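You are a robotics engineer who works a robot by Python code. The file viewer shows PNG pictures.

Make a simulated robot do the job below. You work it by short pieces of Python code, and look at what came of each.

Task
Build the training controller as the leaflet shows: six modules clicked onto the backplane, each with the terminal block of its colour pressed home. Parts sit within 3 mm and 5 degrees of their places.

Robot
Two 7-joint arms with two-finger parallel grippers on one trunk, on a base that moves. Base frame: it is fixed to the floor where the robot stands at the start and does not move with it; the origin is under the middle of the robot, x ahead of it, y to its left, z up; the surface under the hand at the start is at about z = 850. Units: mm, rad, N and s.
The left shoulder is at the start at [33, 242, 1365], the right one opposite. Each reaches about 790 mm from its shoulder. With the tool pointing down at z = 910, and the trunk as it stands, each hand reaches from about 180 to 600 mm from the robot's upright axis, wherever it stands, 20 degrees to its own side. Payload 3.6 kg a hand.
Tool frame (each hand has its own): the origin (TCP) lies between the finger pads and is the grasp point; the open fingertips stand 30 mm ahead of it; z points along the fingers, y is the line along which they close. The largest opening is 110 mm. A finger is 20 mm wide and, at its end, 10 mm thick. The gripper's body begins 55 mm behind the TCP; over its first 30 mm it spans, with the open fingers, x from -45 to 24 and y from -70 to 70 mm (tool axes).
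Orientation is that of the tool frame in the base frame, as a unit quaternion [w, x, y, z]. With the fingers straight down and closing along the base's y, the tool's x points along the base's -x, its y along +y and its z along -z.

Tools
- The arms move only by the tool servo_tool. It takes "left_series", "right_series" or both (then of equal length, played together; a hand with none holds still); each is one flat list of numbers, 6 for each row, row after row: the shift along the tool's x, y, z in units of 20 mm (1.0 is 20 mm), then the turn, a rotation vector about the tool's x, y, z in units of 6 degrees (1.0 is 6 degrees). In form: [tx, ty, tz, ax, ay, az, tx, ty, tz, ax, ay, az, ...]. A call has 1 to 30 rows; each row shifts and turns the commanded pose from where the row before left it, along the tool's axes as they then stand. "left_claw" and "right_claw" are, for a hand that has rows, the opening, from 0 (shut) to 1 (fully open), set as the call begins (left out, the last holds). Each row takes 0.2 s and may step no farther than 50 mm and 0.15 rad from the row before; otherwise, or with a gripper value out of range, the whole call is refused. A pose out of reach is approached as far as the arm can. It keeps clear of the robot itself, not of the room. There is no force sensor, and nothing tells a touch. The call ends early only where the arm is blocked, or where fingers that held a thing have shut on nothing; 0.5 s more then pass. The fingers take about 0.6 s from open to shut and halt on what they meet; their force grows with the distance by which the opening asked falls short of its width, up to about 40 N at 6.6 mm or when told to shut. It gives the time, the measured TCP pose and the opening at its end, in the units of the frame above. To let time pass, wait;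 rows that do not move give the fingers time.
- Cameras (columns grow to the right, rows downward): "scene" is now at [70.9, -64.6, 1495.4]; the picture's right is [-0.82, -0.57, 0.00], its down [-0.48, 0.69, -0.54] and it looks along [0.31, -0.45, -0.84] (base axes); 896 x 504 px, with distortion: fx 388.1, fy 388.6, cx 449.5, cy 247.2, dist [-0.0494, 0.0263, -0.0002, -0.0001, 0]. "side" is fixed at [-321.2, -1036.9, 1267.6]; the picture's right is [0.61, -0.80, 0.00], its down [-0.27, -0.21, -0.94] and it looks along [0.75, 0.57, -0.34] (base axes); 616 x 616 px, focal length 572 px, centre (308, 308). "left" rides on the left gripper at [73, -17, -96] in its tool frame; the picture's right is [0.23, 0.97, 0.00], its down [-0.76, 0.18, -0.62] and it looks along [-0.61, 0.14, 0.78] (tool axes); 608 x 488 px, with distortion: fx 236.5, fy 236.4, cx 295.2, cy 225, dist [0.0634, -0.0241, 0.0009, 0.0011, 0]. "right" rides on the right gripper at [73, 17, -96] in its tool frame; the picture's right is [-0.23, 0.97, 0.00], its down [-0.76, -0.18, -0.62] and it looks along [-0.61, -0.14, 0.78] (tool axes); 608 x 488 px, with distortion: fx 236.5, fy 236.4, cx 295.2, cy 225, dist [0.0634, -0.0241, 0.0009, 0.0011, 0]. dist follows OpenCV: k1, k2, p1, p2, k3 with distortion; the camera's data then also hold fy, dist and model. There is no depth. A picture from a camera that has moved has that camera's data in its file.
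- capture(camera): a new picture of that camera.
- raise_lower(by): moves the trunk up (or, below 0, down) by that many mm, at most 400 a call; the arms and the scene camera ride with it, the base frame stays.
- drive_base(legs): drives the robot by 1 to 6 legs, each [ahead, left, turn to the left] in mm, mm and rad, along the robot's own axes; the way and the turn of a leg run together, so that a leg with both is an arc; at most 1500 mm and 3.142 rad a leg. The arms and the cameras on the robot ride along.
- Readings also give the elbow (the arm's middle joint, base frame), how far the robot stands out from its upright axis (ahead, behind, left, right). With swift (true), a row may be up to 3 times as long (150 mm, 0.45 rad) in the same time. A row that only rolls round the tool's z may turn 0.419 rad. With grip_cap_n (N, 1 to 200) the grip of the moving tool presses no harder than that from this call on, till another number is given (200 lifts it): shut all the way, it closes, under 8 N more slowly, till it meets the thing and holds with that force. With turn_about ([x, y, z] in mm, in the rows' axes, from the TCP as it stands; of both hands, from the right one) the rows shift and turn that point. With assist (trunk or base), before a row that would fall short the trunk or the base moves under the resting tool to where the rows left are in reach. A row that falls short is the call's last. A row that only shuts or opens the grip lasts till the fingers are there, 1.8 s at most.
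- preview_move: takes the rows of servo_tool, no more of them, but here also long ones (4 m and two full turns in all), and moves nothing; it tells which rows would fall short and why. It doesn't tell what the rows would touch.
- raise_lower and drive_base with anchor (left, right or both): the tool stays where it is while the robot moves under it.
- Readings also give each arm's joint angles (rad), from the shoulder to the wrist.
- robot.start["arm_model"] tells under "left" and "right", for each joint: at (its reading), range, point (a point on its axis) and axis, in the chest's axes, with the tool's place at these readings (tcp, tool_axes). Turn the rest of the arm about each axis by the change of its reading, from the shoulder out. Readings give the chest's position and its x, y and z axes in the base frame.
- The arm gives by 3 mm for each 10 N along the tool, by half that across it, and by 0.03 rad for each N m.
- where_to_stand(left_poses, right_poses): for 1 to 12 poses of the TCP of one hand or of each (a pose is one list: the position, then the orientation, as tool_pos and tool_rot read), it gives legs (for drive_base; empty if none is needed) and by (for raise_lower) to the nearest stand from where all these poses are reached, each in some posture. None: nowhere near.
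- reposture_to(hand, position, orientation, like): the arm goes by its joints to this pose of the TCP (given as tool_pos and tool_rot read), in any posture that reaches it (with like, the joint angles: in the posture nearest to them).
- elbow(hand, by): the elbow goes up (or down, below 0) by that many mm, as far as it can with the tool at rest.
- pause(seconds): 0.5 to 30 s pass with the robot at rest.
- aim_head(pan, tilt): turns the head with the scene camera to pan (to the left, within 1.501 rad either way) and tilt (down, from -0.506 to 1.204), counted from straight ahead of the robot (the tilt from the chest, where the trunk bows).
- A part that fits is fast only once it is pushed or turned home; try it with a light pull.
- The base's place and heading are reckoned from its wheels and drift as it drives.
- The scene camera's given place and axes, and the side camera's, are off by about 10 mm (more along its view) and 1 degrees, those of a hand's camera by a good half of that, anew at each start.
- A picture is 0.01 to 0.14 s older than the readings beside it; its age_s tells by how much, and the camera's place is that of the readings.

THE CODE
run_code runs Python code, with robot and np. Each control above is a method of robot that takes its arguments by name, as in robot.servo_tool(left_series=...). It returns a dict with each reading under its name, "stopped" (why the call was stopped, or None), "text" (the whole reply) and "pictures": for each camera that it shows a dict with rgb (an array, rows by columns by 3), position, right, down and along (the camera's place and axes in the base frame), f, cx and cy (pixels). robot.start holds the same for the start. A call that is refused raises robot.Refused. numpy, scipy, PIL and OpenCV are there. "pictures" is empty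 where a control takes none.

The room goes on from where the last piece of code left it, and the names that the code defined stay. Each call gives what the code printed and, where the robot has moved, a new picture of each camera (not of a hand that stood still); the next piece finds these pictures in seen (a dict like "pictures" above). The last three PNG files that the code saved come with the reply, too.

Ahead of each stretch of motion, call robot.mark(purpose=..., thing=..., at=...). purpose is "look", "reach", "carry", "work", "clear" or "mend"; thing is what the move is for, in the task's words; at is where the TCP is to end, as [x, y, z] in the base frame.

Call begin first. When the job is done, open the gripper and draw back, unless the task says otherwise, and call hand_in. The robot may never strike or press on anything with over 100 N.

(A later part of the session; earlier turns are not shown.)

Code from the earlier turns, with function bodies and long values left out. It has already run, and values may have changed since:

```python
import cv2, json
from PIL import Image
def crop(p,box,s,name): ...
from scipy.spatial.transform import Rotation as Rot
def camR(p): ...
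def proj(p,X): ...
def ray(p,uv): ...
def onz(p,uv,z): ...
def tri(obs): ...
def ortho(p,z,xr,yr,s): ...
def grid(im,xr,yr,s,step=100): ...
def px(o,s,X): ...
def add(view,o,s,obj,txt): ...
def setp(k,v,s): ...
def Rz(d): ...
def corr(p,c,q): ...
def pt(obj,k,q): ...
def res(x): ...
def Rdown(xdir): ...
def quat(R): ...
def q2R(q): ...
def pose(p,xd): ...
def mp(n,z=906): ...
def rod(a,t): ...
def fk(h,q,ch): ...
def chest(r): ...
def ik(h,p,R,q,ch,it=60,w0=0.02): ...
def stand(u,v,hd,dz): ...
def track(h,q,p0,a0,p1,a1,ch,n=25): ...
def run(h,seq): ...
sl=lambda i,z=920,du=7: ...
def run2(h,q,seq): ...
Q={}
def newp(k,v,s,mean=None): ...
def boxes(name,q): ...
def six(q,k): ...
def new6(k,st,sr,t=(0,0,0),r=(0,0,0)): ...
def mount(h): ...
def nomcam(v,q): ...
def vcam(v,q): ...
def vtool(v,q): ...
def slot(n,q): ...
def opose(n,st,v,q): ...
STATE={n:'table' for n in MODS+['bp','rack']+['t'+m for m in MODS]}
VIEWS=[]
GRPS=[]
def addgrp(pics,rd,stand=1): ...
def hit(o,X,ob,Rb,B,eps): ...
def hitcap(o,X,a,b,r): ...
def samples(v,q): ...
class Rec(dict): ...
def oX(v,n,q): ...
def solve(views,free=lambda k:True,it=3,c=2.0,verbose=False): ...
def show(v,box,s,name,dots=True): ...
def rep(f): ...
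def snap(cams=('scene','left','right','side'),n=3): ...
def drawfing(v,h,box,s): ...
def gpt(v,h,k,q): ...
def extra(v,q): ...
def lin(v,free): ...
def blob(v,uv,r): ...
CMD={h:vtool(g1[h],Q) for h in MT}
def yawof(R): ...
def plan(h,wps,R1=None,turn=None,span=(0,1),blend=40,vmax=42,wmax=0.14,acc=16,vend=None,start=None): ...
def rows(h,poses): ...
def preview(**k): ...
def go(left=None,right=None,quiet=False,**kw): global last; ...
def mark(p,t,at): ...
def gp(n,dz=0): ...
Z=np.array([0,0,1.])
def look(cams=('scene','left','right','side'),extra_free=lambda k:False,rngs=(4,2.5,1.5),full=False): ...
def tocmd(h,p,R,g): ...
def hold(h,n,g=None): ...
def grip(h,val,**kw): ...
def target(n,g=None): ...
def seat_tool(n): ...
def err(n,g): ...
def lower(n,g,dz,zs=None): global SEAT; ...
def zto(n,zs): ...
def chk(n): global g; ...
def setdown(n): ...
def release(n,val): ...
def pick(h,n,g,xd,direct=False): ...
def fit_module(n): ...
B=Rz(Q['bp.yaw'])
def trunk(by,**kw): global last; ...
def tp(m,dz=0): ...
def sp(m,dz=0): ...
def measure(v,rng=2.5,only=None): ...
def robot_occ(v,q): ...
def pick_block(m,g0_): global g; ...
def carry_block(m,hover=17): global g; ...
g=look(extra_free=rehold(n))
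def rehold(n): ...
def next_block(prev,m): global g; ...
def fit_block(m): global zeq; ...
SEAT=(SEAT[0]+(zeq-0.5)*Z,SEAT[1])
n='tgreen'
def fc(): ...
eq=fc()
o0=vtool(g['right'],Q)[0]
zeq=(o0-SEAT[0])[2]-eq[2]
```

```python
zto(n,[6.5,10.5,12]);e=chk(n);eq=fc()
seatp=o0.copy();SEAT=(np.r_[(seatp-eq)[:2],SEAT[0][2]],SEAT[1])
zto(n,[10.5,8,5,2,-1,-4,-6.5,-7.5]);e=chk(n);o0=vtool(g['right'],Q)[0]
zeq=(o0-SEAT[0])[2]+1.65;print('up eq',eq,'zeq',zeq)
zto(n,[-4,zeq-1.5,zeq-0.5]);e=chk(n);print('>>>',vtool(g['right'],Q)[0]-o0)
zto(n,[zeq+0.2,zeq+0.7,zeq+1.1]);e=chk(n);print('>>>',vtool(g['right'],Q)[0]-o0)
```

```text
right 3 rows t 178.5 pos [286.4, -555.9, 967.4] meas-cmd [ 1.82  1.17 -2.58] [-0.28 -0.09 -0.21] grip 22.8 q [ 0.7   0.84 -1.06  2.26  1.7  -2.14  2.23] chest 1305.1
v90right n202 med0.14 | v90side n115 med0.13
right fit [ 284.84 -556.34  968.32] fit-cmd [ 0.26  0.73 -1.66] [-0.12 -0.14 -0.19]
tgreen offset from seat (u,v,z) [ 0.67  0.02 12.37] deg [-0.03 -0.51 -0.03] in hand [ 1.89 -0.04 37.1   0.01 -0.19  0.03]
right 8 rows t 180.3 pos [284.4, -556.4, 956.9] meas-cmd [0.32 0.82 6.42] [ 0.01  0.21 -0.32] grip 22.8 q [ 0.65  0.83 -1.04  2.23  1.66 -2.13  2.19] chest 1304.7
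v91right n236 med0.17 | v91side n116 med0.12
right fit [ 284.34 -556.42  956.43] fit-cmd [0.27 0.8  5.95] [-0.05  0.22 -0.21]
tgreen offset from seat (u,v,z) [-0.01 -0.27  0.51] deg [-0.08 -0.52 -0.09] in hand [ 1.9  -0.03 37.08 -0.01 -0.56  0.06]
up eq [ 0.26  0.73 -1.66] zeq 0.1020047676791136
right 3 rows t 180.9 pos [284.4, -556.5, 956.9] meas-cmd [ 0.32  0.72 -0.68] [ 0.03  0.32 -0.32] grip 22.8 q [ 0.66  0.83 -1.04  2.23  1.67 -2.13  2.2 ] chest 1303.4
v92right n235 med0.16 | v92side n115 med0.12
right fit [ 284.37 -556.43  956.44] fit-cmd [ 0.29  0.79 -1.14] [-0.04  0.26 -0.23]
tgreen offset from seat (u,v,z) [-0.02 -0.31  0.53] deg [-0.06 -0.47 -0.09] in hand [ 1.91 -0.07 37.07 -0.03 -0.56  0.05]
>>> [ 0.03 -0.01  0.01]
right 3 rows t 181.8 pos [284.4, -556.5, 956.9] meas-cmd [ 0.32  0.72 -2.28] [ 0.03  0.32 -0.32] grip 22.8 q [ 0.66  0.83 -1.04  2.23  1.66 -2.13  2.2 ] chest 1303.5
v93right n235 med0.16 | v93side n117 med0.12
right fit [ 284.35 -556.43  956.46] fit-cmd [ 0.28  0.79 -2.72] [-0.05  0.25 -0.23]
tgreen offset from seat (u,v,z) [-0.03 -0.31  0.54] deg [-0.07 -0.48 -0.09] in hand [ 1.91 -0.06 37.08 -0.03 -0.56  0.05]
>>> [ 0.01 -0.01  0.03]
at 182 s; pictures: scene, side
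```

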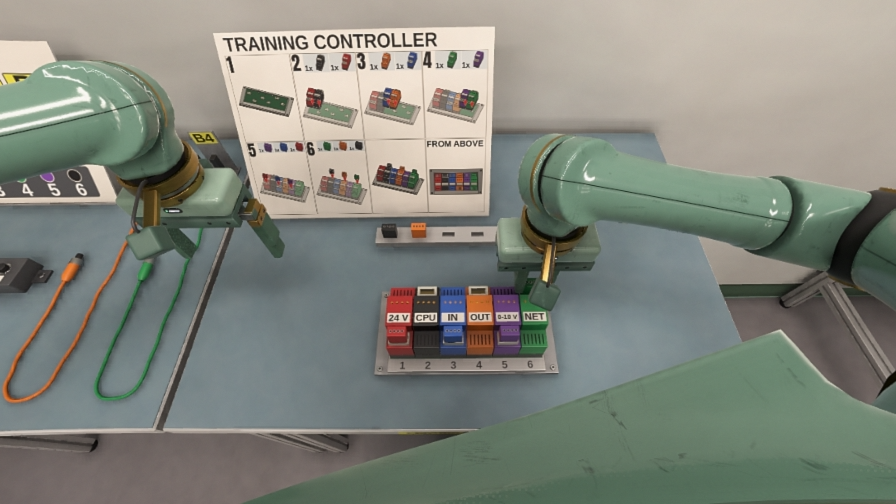

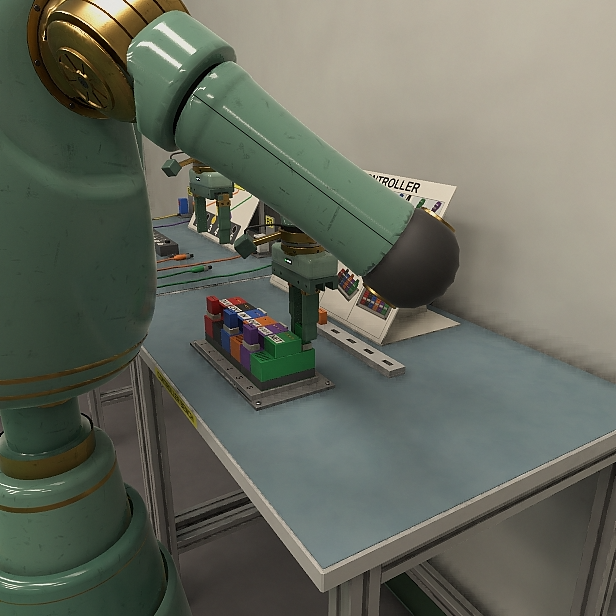

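```python
SEAT=(SEAT[0]+(zeq-0.6)*Z,SEAT[1]);OFF=np.array([0.0,1.0,-1.7])
next_block('green','orange')
e=carry_block('orange')
show(g['right'],(80,0,530,300),3,'a.png');show(g['side'],(190,260,350,410),6,'b.png',False)
```

```text
tgreen offset from seat (u,v,z) [-0.03 -0.31  0.54] deg [-0.07 -0.48 -0.09] in hand [ 1.91 -0.06 37.08 -0.03 -0.56  0.05]
right 2 rows t 182.3 pos [284.8, -556.3, 956.6] meas-cmd [ 0.72  0.92 -0.88] [-0.28 -0.09 -0.32] grip 39.8 q [ 0.66  0.83 -1.04  2.23  1.66 -2.13  2.2 ] chest 1303.6
12 every row is in reach
right 12 rows t 185.1 pos [472.1, -450.4, 928.0] meas-cmd [ 0.58  2.49 -0.05] [ 0.11 -0.02 -0.11] grip 39.8 q [ 0.92  0.2  -1.02  1.29  1.49 -2.04  1.82] chest 1303.1
v94scene n109 med0.12 | v94left n57 med0.11 | v94right n81 med0.11 | v94side n138 med0.12
left fit [ 448.21 -197.53 1022.41] fit-cmd [ 0.31 -0.26 -0.46] [ 0.03  0.1  -0.03]
right fit [ 472.81 -450.7   926.81] fit-cmd [ 1.29  2.19 -1.24] [ 0.11 -0.1  -0.11]
s_tgreen.t0 -0.04±0.29; s_tgreen.r0 0.06±0.66; s_tgreen.t1 -0.15±0.43; s_tgreen.r1 0.11±0.60; s_tgreen.t2 0.62±0.35; s_tgreen.r2 0.05±0.64
[ 0.79 -1.73 27.73]
right 4 rows t 186.3 pos [471.3, -452.9, 899.0] meas-cmd [ 1.1   1.25 -1.31] [-0.11 -0.06 -0.22] grip 39.8 q [ 0.89  0.19 -1.03  1.23  1.41 -1.96  1.75] chest 1303.0
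right 1 rows t 186.9 pos [472.1, -452.5, 899.9] meas-cmd [ 1.9   1.65 -0.41] [-0.09  0.05 -0.22] grip 22.8 q [ 0.89  0.19 -1.03  1.23  1.41 -1.96  1.75] chest 1303.0
v95right n77 med0.12
right fit [ 471.6  -452.53  899.01] fit-cmd [ 1.4   1.62 -1.3 ] [-0.18  0.04 -0.24]
expected in hand [ 2.29  0.69 36.44]
h_torange.t0 1.75±0.18; h_torange.r0 -0.19±0.28; h_torange.t1 -0.22±0.14; h_torange.r1 1.29±0.49; h_torange.t2 36.53±0.23; h_torange.r2 -0.03±0.28
11 every row is in reach
right 11 rows t 189.4 pos [309.7, -489.3, 972.4] meas-cmd [ 0.75  0.34 -0.94] [-0.01  0.09 -0.34] grip 22.7 q [ 0.82  0.6  -1.17  2.14  1.76 -2.29  2.44] chest 1303.2
v96scene n74 med0.14 | v96left n56 med0.08 | v96right n244 med0.15 | v96side n129 med0.11
left fit [ 448.35 -197.49 1022.56] fit-cmd [ 0.45 -0.23 -0.3 ] [ 0.03  0.13 -0.08]
right fit [ 309.34 -488.98  972.11] fit-cmd [ 0.4   0.66 -1.23] [-0.08  0.04 -0.31]
torange offset from seat (u,v,z) [-0.6  -1.18 16.95] deg [ 0.12  0.22 -0.07] in hand [ 1.76 -0.21 36.61 -0.22  1.48 -0.02]
at 189 s; pictures: scene, right, side, a.png, b.png
```

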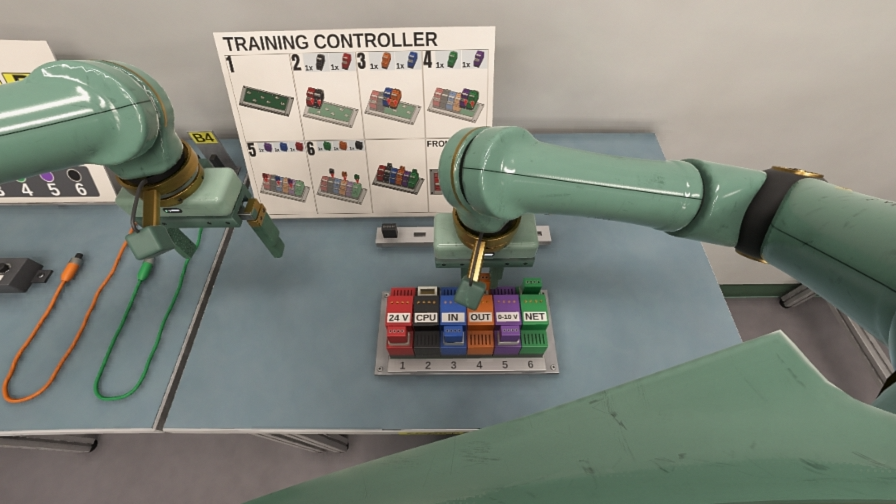

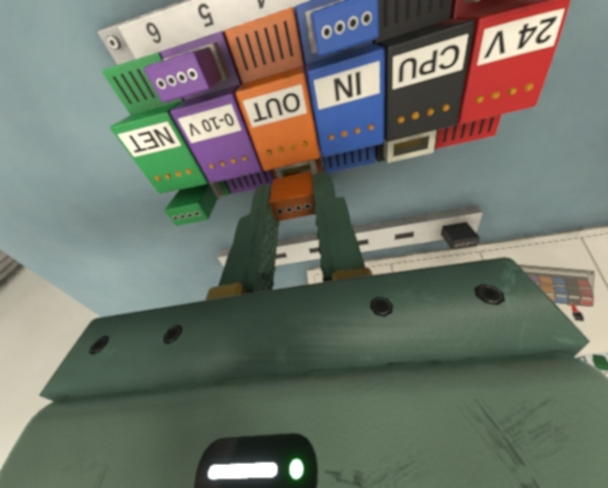

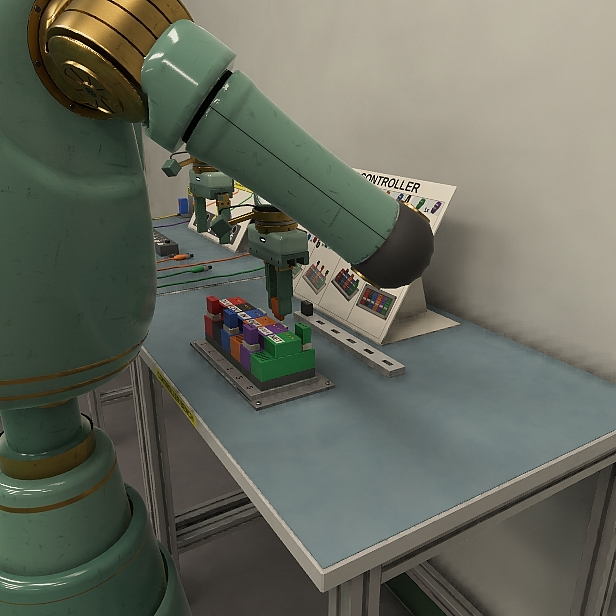

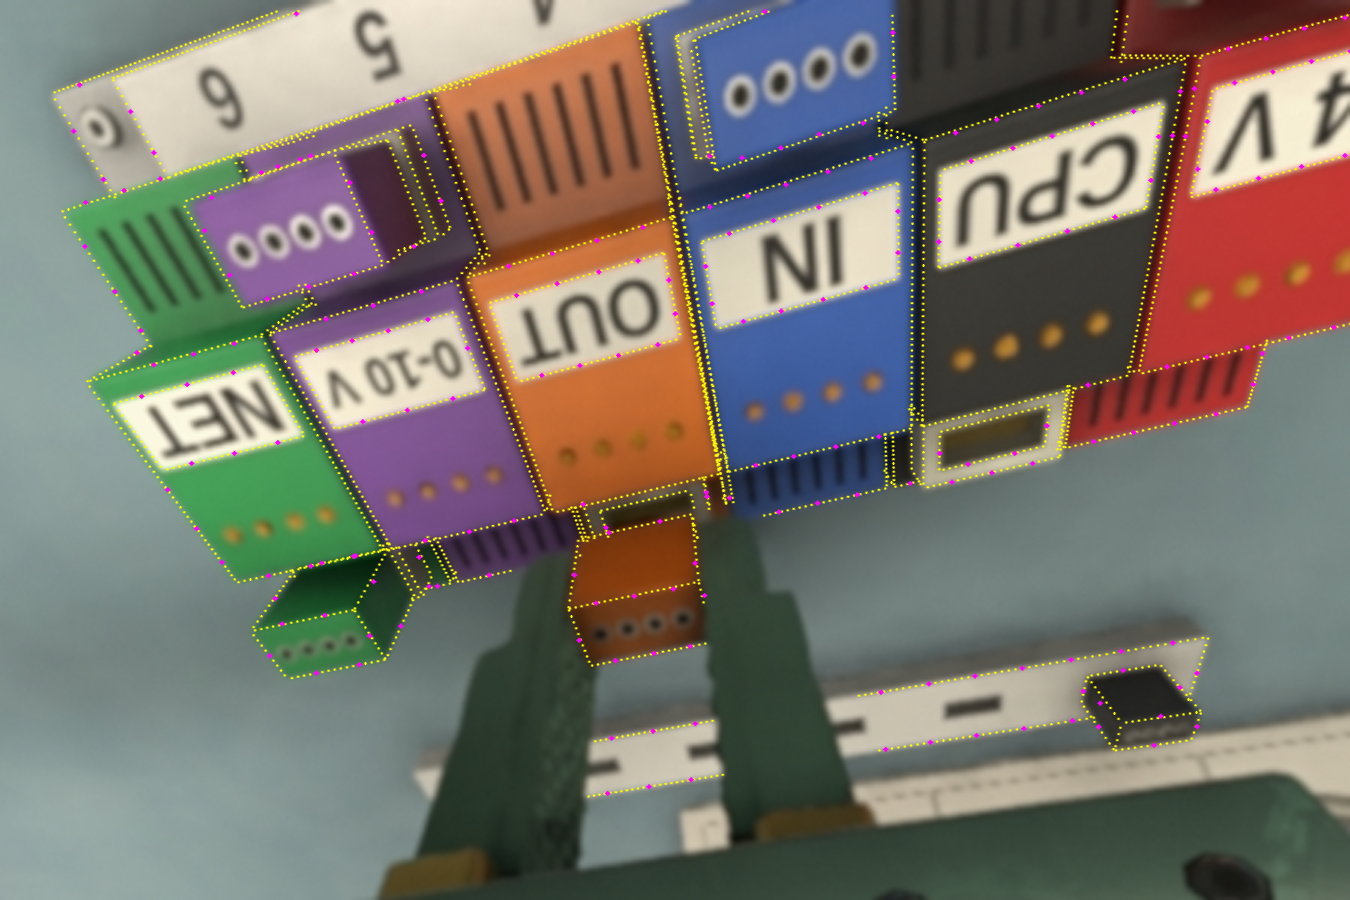

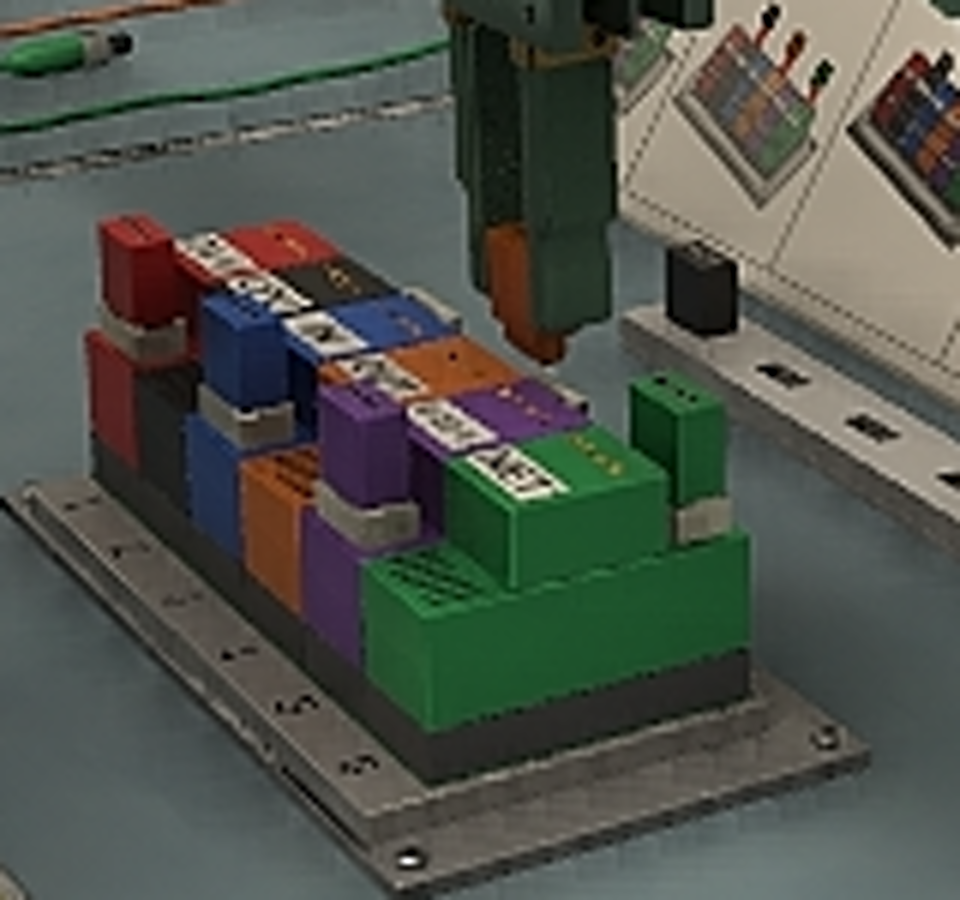

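```python
def pull_test(n,o0,eqz):
    global zeq
    zeq=(o0-SEAT[0])[2]-eqz
    zto(n,[-4,zeq-1.5,zeq-0.5]);e=chk(n);print('>>>',vtool(g['right'],Q)[0]-o0)
    zto(n,[zeq+0.2,zeq+0.75,zeq+1.2]);e=chk(n);d=vtool(g['right'],Q)[0]-o0;print('>>>',d);return d[2]
def fit_block(m):
    n='t'+m;mark('work',m+' terminal block',seat_tool(n)[0]);eq0=fc()
    lower(n,g,0,zs=[14.5,11.5]);e=chk(n);eq=fc()
    assert np.hypot(*e[:2])<1.3
    lower(n,g,0,zs=[10,7.5,5,2,-1,-4,-6.5,-8]);e=chk(n);o0=vtool(g['right'],Q)[0]
    assert e[2]<0.9
    return pull_test(n,o0,(eq[2]+eq0[2])/2-0.3)
rise=fit_block('orange')
```

```text
right 2 rows t 190.1 pos [311.1, -487.7, 966.6] meas-cmd [ 1.26  0.94 -1.29] [ 0.16  0.15 -0.41] grip 22.7 q [ 0.81  0.59 -1.17  2.13  1.74 -2.28  2.42] chest 1303.2
v97right n242 med0.14 | v97side n130 med0.11
right fit [ 309.28 -487.94  966.51] fit-cmd [-0.56  0.7  -1.38] [ 0.15  0.25 -0.4 ]
torange offset from seat (u,v,z) [-1.06 -0.21 11.35] deg [ 0.09  0.32 -0.09] in hand [ 1.74 -0.2  36.6  -0.18  1.53 -0.02]
right 8 rows t 191.8 pos [309.4, -488.1, 954.7] meas-cmd [-1.33  0.59  6.16] [ 0.34  0.3  -0.03] grip 22.7 q [ 0.77  0.59 -1.16  2.1   1.68 -2.24  2.36] chest 1302.9
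v98right n295 med0.21 | v98side n130 med0.11
right fit [ 310.52 -488.48  954.43] fit-cmd [-0.21  0.22  5.89] [0.27 0.18 0.07]
torange offset from seat (u,v,z) [ 0.5  -0.13 -0.69] deg [ 0.07 -0.17  0.4 ] in hand [ 1.75 -0.09 36.56 -0.11  1.37  0.05]
right 3 rows t 192.6 pos [309.4, -488.1, 954.7] meas-cmd [-1.33  0.59 -0.83] [ 0.25  0.43 -0.03] grip 22.7 q [ 0.77  0.59 -1.16  2.1   1.68 -2.24  2.37] chest 1302.9
v99right n228 med0.18 | v99side n131 med0.11
right fit [ 310.45 -488.46  954.51] fit-cmd [-0.28  0.23 -1.02] [0.28 0.24 0.13]
torange offset from seat (u,v,z) [ 0.39 -0.17 -0.64] deg [0.07 0.06 0.47] in hand [ 1.76 -0.1  36.59 -0.12  1.54  0.04]
>>> [-0.07  0.01  0.08]
right 3 rows t 193.3 pos [309.5, -488.0, 954.7] meas-cmd [-1.23  0.69 -2.53] [ 0.25  0.43 -0.03] grip 22.7 q [ 0.78  0.59 -1.16  2.1   1.68 -2.24  2.37] chest 1303.0
v100right n285 med0.19 | v100side n132 med0.11
right fit [ 310.53 -487.71  956.14] fit-cmd [-0.2   0.99 -1.09] [0.12 0.29 0.14]
torange offset from seat (u,v,z) [0.22 0.47 1.02] deg [-0.07 -0.18  0.47] in hand [ 1.74 -0.1  36.56 -0.15  1.32  0.06]
>>> [0.01 0.77 1.71]
at 194 s; pictures: scene, right, side
```

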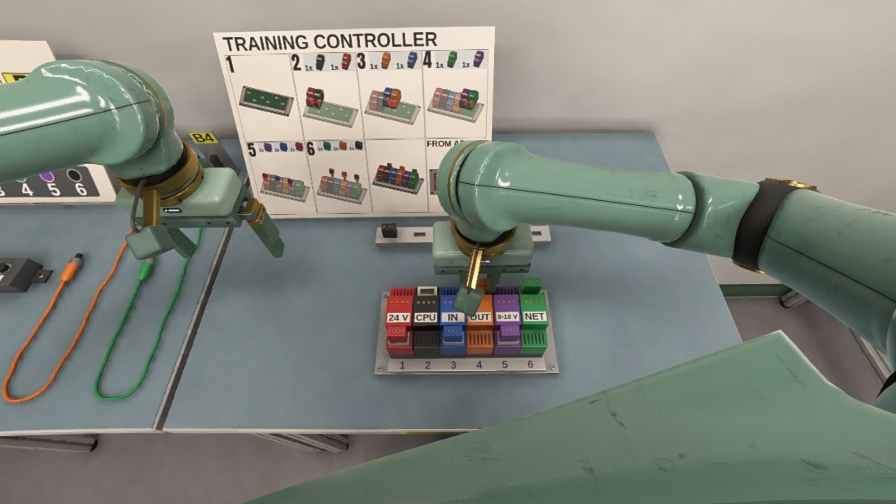

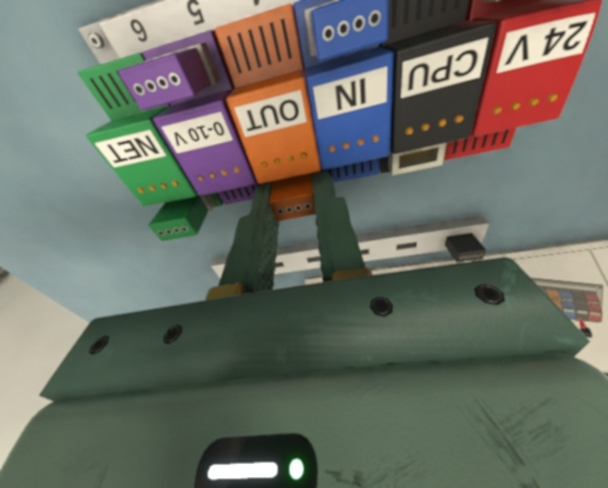

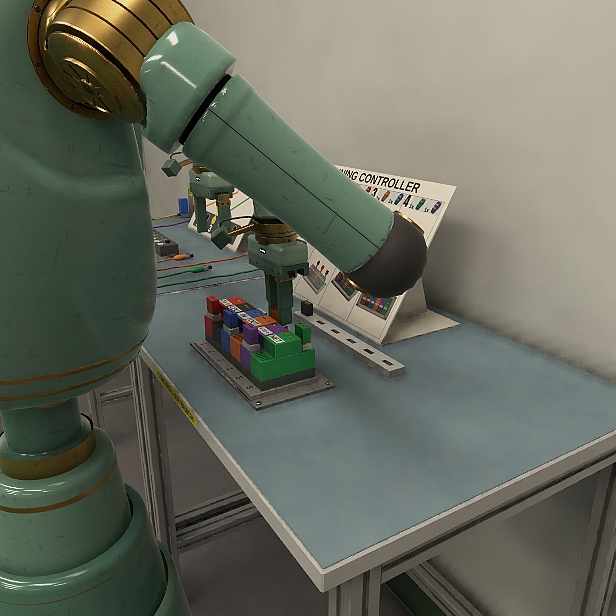

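```python
n='torange'
def shift_in_hand(ga,gb):
    v=ga['right'];nn=[k for k,s in v['state'].items() if s and s[0]=='held'][0]
    ob,Rb=opose(nn,v['state'][nn],v,Q);uv=proj(vcam(v,Q),ob+Rb@[0,0,Q['bh']]);uv2=proj(vcam(v,Q),ob+Rb@[0,0,Q['bh']-1])
    x,y=np.round(uv).astype(int);f=lambda G,b:cv2.resize(G['right']['pic']['avg'][y-b-5:y+b+6,x-b-14:x+b+15],None,fx=8,fy=8,interpolation=cv2.INTER_CUBIC)
    m=cv2.matchTemplate(f(gb,9),f(ga,0),cv2.TM_CCOEFF_NORMED);j,i=np.unravel_index(m.argmax(),m.shape);d=np.array([i,j])/8-9;k=uv2-uv
    return round(float(d@k/(k@k)),2),d,round(float(m.max()),2)
ga=g;z=zeq+1.2
go(right=[(SEAT[0]+a*Z,SEAT[1]) for a in (z,z,z,z+1.5,z+3,z+3)],grip_cap_n=1);e=chk(n);print('slip mm',shift_in_hand(ga,g))
```

```text
right 6 rows t 194.8 pos [310.3, -487.5, 958.5] meas-cmd [-0.43  1.19 -1.73] [-0.28  0.06 -0.26] grip 23.7 q [ 0.8   0.59 -1.18  2.11  1.7  -2.26  2.4 ] chest 1303.1
v101right n277 med0.17 | v101side n132 med0.11
right fit [ 311.7  -487.93  958.84] fit-cmd [ 0.97  0.76 -1.39] [-0.2   0.02 -0.15]
torange offset from seat (u,v,z) [1.54 0.43 3.58] deg [-0.26 -0.17  0.34] in hand [ 1.82 -0.22 36.71 -0.17  1.69 -0.1 ]
slip mm (-0.11, array([0.12, 0.12]), 0.98)
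at 195 s; pictures: scene, side
```

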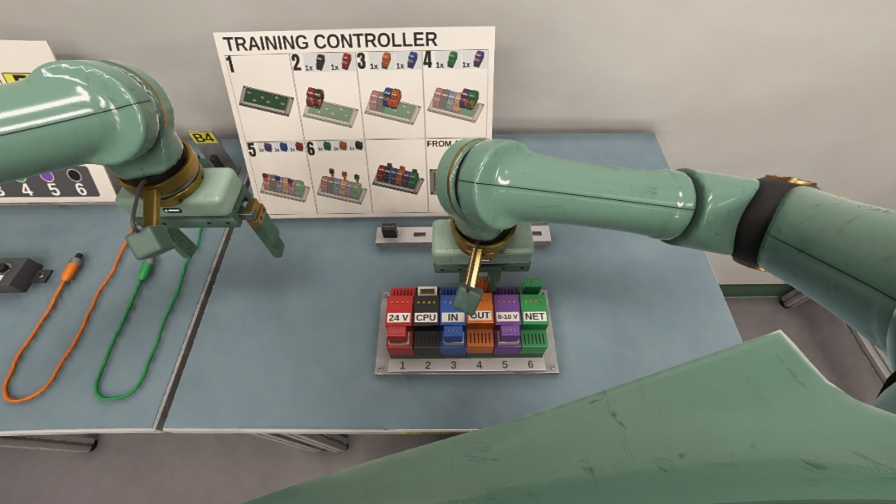

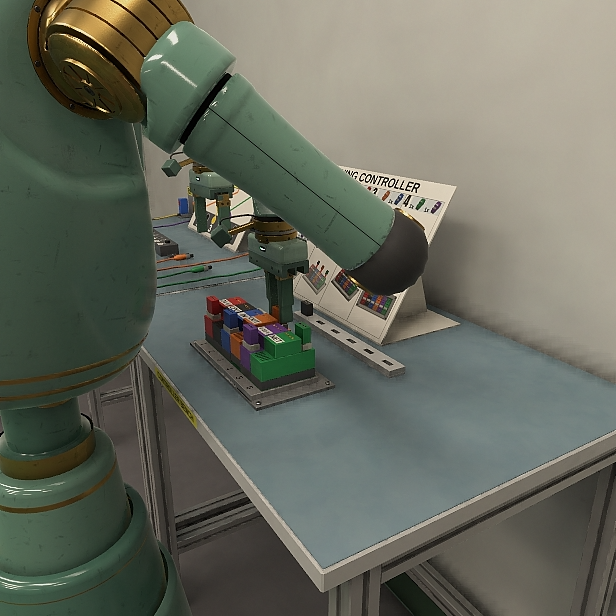

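```python
def zs_(zs,**kw): return go(right=[(SEAT[0]+a*Z,SEAT[1]) for a in zs],**kw)
zs_([z+3,z+3,8,11,12],grip_cap_n=200);e=chk(n);eq=fc()
def press_and_test(n,eqz):
    global zeq,g_seat,e_seat
    lower(n,g,0,zs=[10.5,8,5,2,-1,-4,-6.5,-8,-8,-5,-2.5]);e=chk(n);o0=vtool(g['right'],Q)[0];assert e[2]<0.9
    g_seat=g;e_seat=e;zeq=(o0-SEAT[0])[2]-eqz
    return weak_pull(n,o0,zeq)
def weak_pull(n,o0,z0):
    global g
    zs_([z0-1,z0-0.5,z0-0.5,z0-0.5,z0+0.7,z0+2,z0+3.3,z0+4,z0+4],grip_cap_n=1)
    held=STATE[n];STATE[n]=None;g=look(('right','side'));STATE[n]=held
    rise=(vtool(g['right'],Q)[0]-o0);s=shift_in_hand(g_seat,g);print('hand moved',rise@B,'slip',s);return rise,s
r_,s_=press_and_test(n,eq[2])
Image.fromarray(np.hstack([show(G['right'],(240,140,350,240),6,None,False) for G in (g_seat,g)])).save('a.png')
Image.fromarray(np.hstack([show(G['side'],(250,280,320,350),10,None,False) for G in (g_seat,g)])).save('b.png')
```

```text
right 5 rows t 196.0 pos [312.7, -488.6, 966.4] meas-cmd [ 1.97  0.09 -2.14] [-0.1  -0.2  -0.25] grip 22.7 q [ 0.82  0.59 -1.18  2.13  1.73 -2.27  2.42] chest 1303.1
v102right n250 med0.19 | v102side n131 med0.11
right fit [ 311.65 -488.05  967.02] fit-cmd [ 0.91  0.65 -1.52] [ 0.03 -0.2  -0.13]
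torange offset from seat (u,v,z) [ 1.75  0.56 11.79] deg [ 0.01 -0.69  0.25] in hand [ 1.68 -0.16 36.67 -0.14  1.29  0.  ]
right 11 rows t 198.4 pos [310.3, -488.9, 954.9] meas-cmd [ 0.98 -0.17  0.66] [ 0.04 -0.69  0.11] grip 22.7 q [ 0.77  0.59 -1.16  2.1   1.67 -2.25  2.37] chest 1303.8
v103right n289 med0.20 | v103side n130 med0.11
right fit [ 310.92 -488.54  954.58] fit-cmd [1.6  0.19 0.34] [-0.05 -0.83  0.15]
torange offset from seat (u,v,z) [ 1.03 -0.06 -0.56] deg [ 0.14 -0.5   0.29] in hand [ 1.84 -0.14 36.59 -0.13  1.41 -0.01]
right 9 rows t 200.3 pos [308.8, -486.2, 958.1] meas-cmd [-0.52  2.53 -2.01] [ 0.13 -0.24 -0.14] grip 23.6 q [ 0.78  0.59 -1.17  2.11  1.7  -2.25  2.39] chest 1303.7
v104right n242 med0.15 | v104side n131 med0.11
right fit [ 309.25 -487.21  958.15] fit-cmd [-0.07  1.52 -1.96] [ 0.1  -0.26 -0.06]
hand moved [-2.04  0.63  3.56] slip (-0.23, array([0.12, 0.25]), 0.97)
at 200 s; pictures: scene, side, a.png, b.png
```

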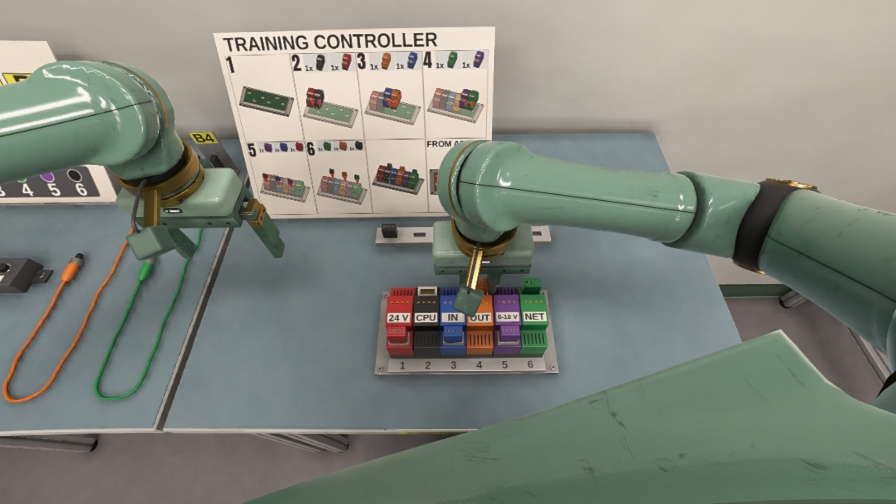

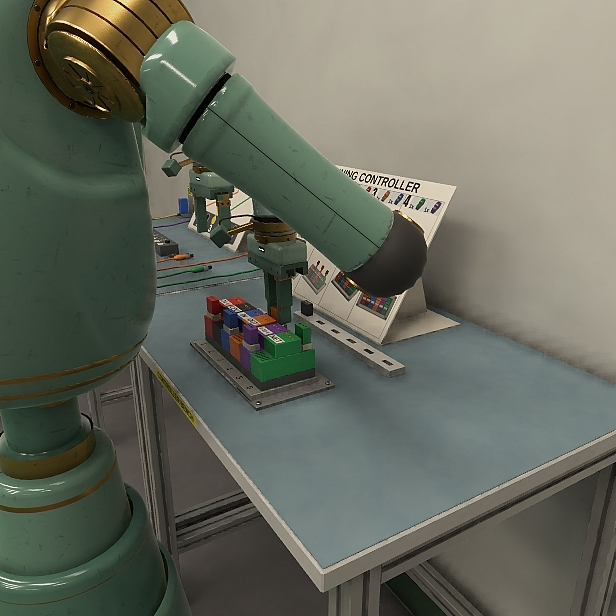

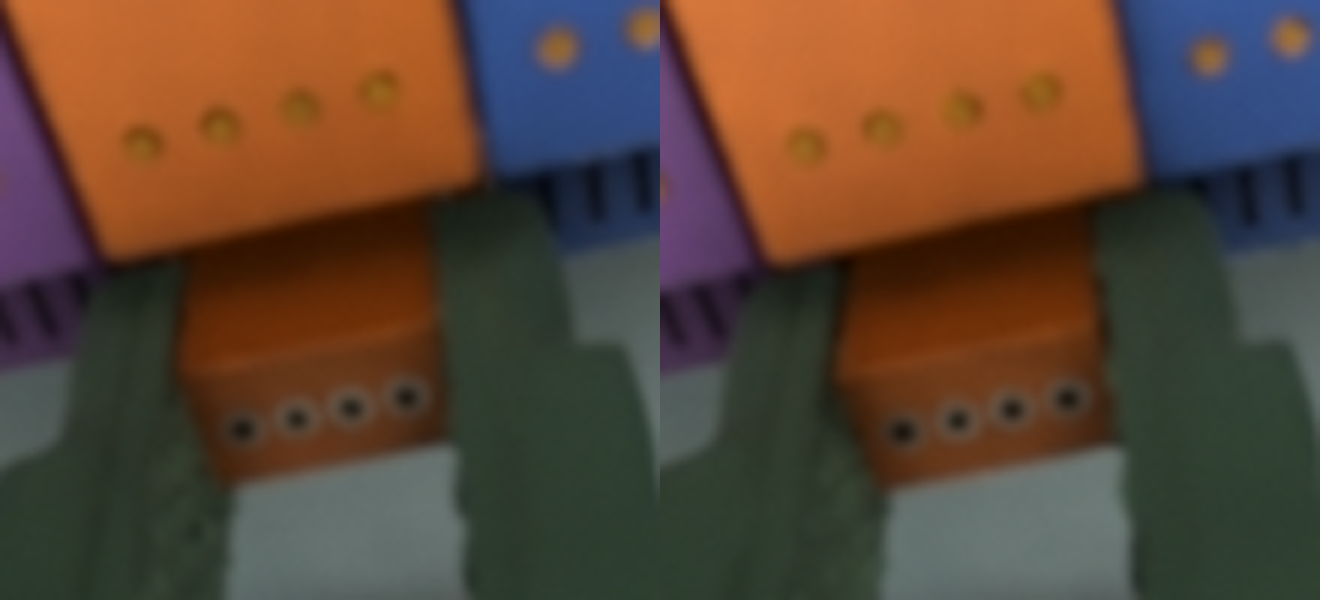

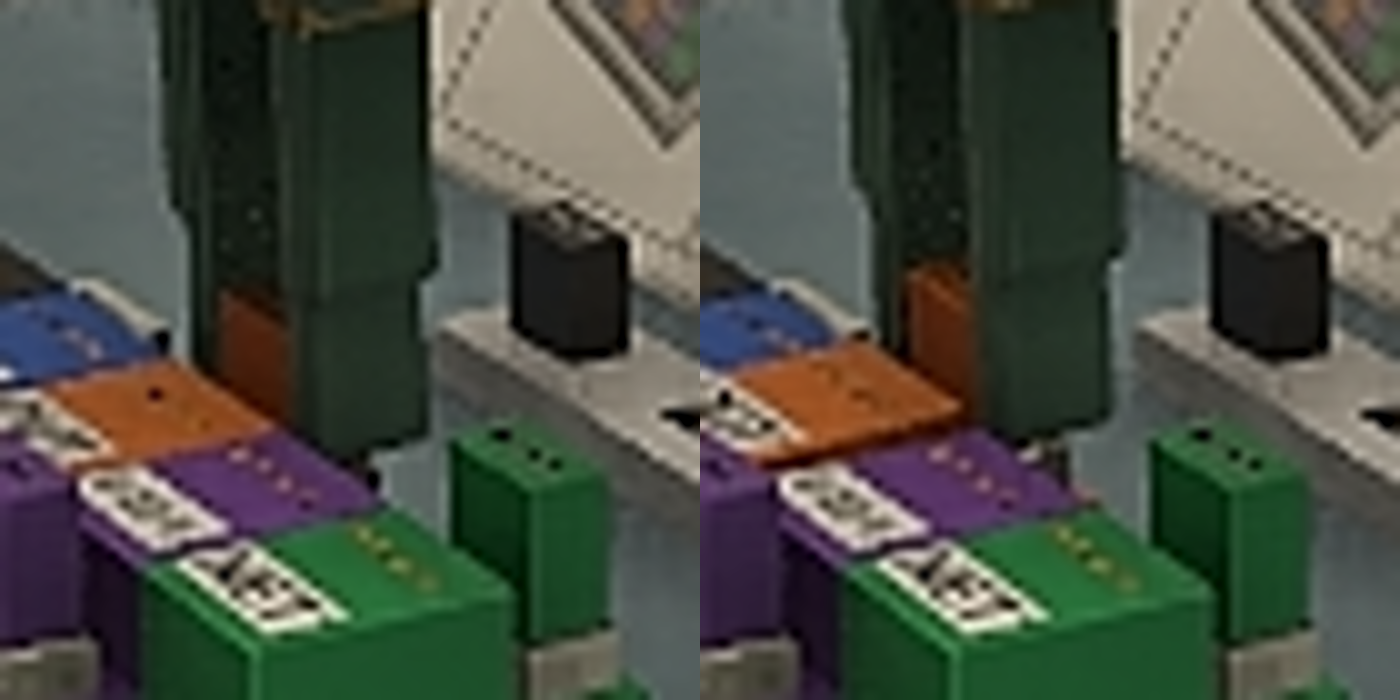

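```python
def strip(ids,box,s):
    out=[]
    for i in ids:
        im=show(GRPS[i]['side'],box,s,None,False);cv2.putText(im,str(i),(5,25),0,0.9,(255,255,0),2);out.append(im)
    return np.hstack(out)
Image.fromarray(np.vstack([strip([47,48,50,54],(196,285,256,345),6),strip([59,61,62,65],(210,295,270,355),6)])).save('a.png')
Image.fromarray(np.vstack([strip([76,78,79,85],(255,310,325,392),5),strip([86,87,89,90],(255,310,325,392),5)])).save('b.png')
Image.fromarray(np.vstack([strip([97,98,99,100],(240,295,310,365),5),strip([101,102,103,104],(240,295,310,365),5)])).save('c.png')
```

```text
at 200 s; pictures: a.png, b.png, c.png
```

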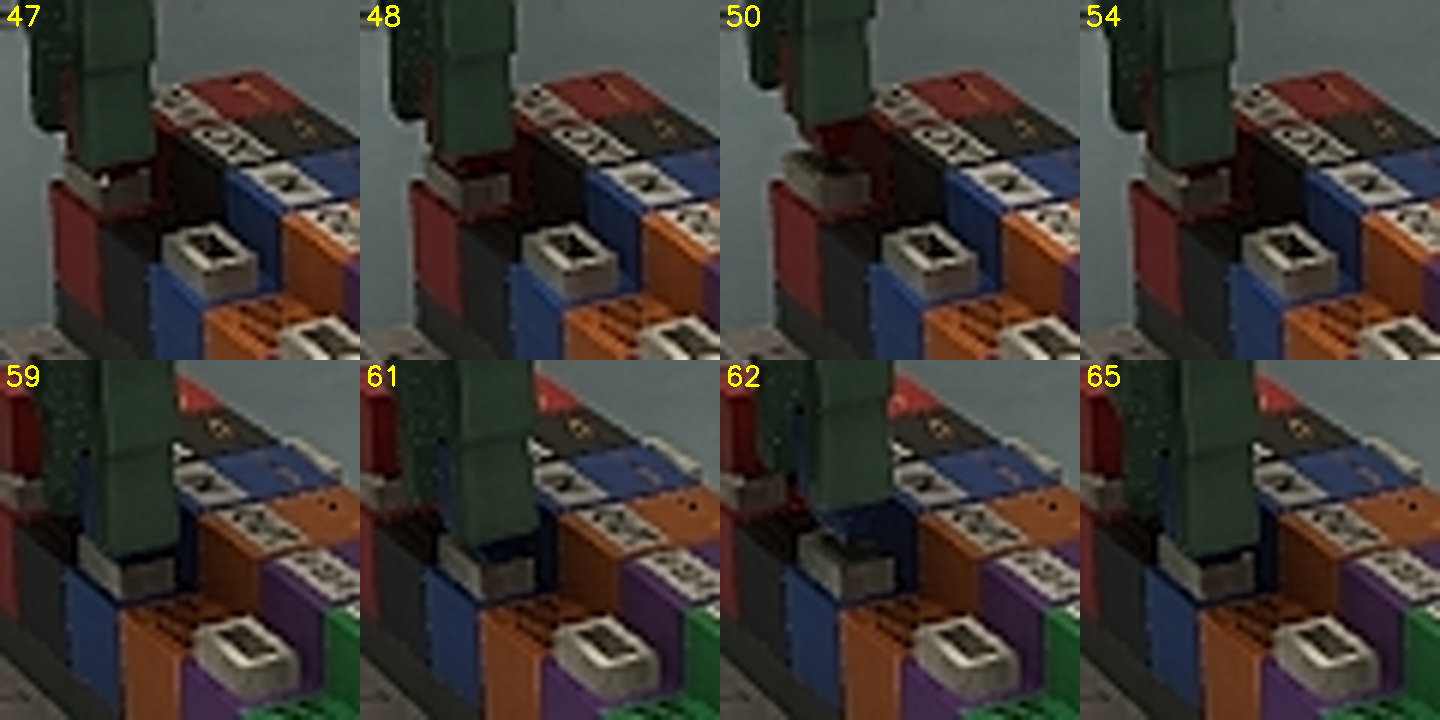

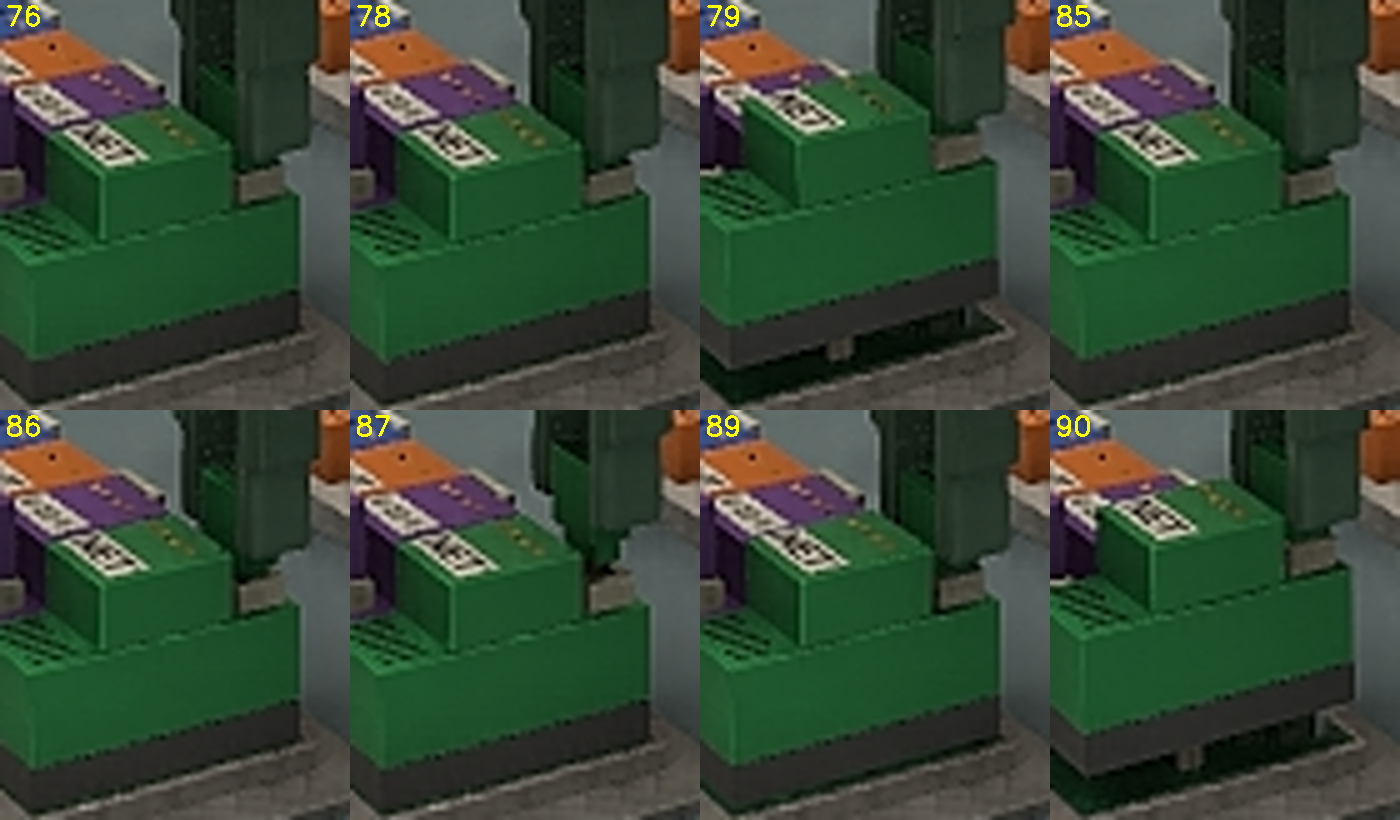

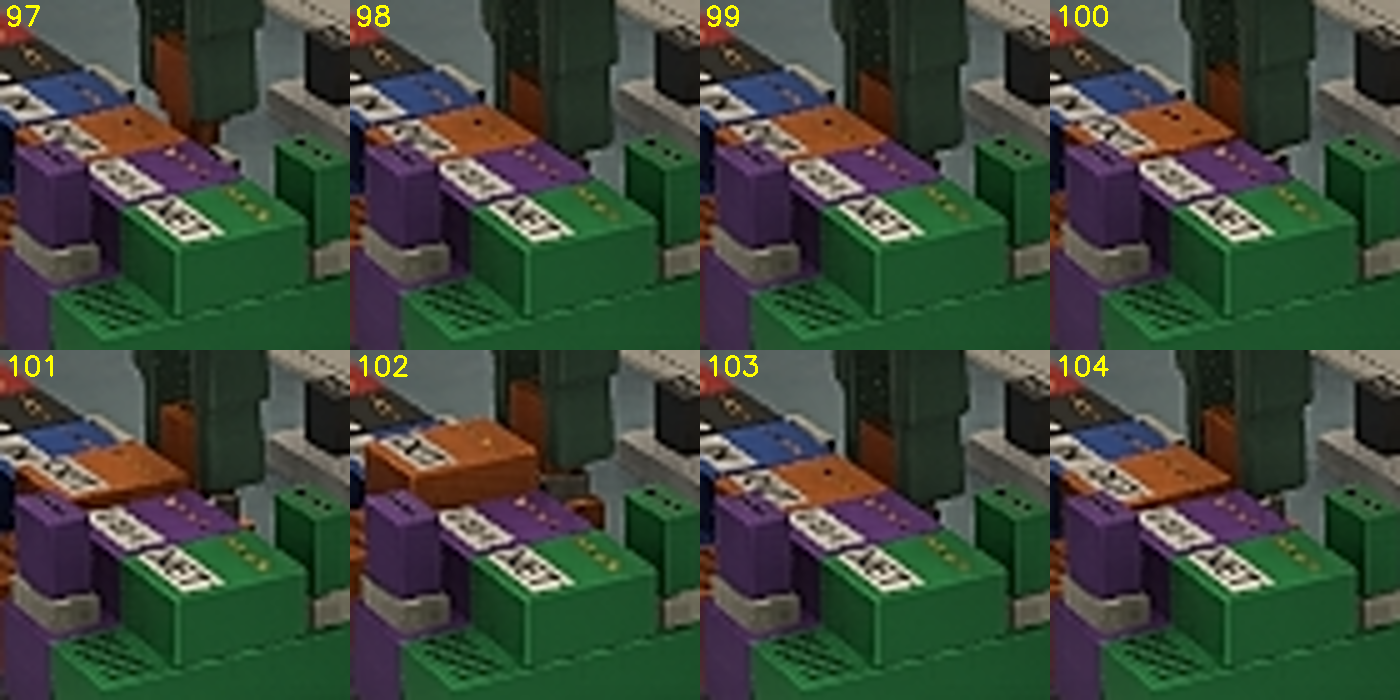

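```python
bad=set(range(77,80))|{89,90}|set(range(100,105))
VIEWS[:]=[v for v in VIEWS if not any(v['grp'] is GRPS[i] for i in bad)]
v=GRPS[99]['right'];o99,R99=vtool(v,Q);ob,Rb=opose('orange',('set','s_orange'),v,Q)
R0=np.round(R99.T@Rb);new6('h_orangeB',(0.5,0.3,0.5),(0.3,1.0,0.3),R99.T@(ob-o99),np.degrees(Rot.from_matrix(R99.T@Rb@R0.T).as_rotvec()))
def chk2():
    global g
    k2=f'h_orangeB{len(GRPS)}';new6(k2,(0.7,0.3,0.7),(0.3,1.0,0.3),[Q[f'h_orangeB.t{i}'] for i in range(3)],[Q[f'h_orangeB.r{i}'] for i in range(3)])
    STATE['orange']=('held','right',k2,R0);f=rehold('torange')
    g=look(('right','side'),lambda k:k.startswith(k2) or f(k));err('orange',g)
    o,R=vtool(g['right'],Q);print('tool vs seated',(o-o99)@B,np.degrees(Rot.from_matrix(R@R99.T).as_rotvec())@B)
rep(lambda k:k.startswith(('s_orange','h_orangeB')))
mark('mend','orange module',o99)
z=zeq+4;zs_([z,z,z,7,10.5,12,12],grip_cap_n=200);chk2()
show(g['right'],(80,0,530,300),3,'a.png');show(g['side'],(190,260,350,410),6,'b.png')
```

```text
s_orange.t0 0.21±0.03; s_orange.r0 -0.43±0.05; s_orange.t1 -0.38±0.06; s_orange.r1 0.04±0.03; s_orange.t2 0.50±0.05; s_orange.r2 0.01±0.02; h_orangeB.t0 37.44±9.00; h_orangeB.r0 -0.05±9.00; h_orangeB.t1 0.41±9.00; h_orangeB.r1 1.49±9.00; h_orangeB.t2 88.08±9.00; h_orangeB.r2 0.51±9.00
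right 7 rows t 201.8 pos [309.1, -486.7, 967.1] meas-cmd [-0.22  2.03 -1.64] [ 0.1  -0.35 -0.14] grip 22.9 q [ 0.81  0.59 -1.18  2.13  1.74 -2.27  2.42] chest 1303.7
v105right n248 med0.14 | v105side n142 med0.12
right fit [ 308.8  -487.43  967.45] fit-cmd [-0.52  1.3  -1.29] [ 0.09 -0.31 -0.05]
orange offset from seat (u,v,z) [-0.28  0.19 12.38] deg [-0.17 -1.29 -0.42] in hand [35.86  0.36 89.25 -0.29  0.05  0.52]
tool vs seated [-1.92  0.35 12.94] [ 0.01  0.11 -0.43]
at 202 s; pictures: scene, right, side, a.png, b.png
```

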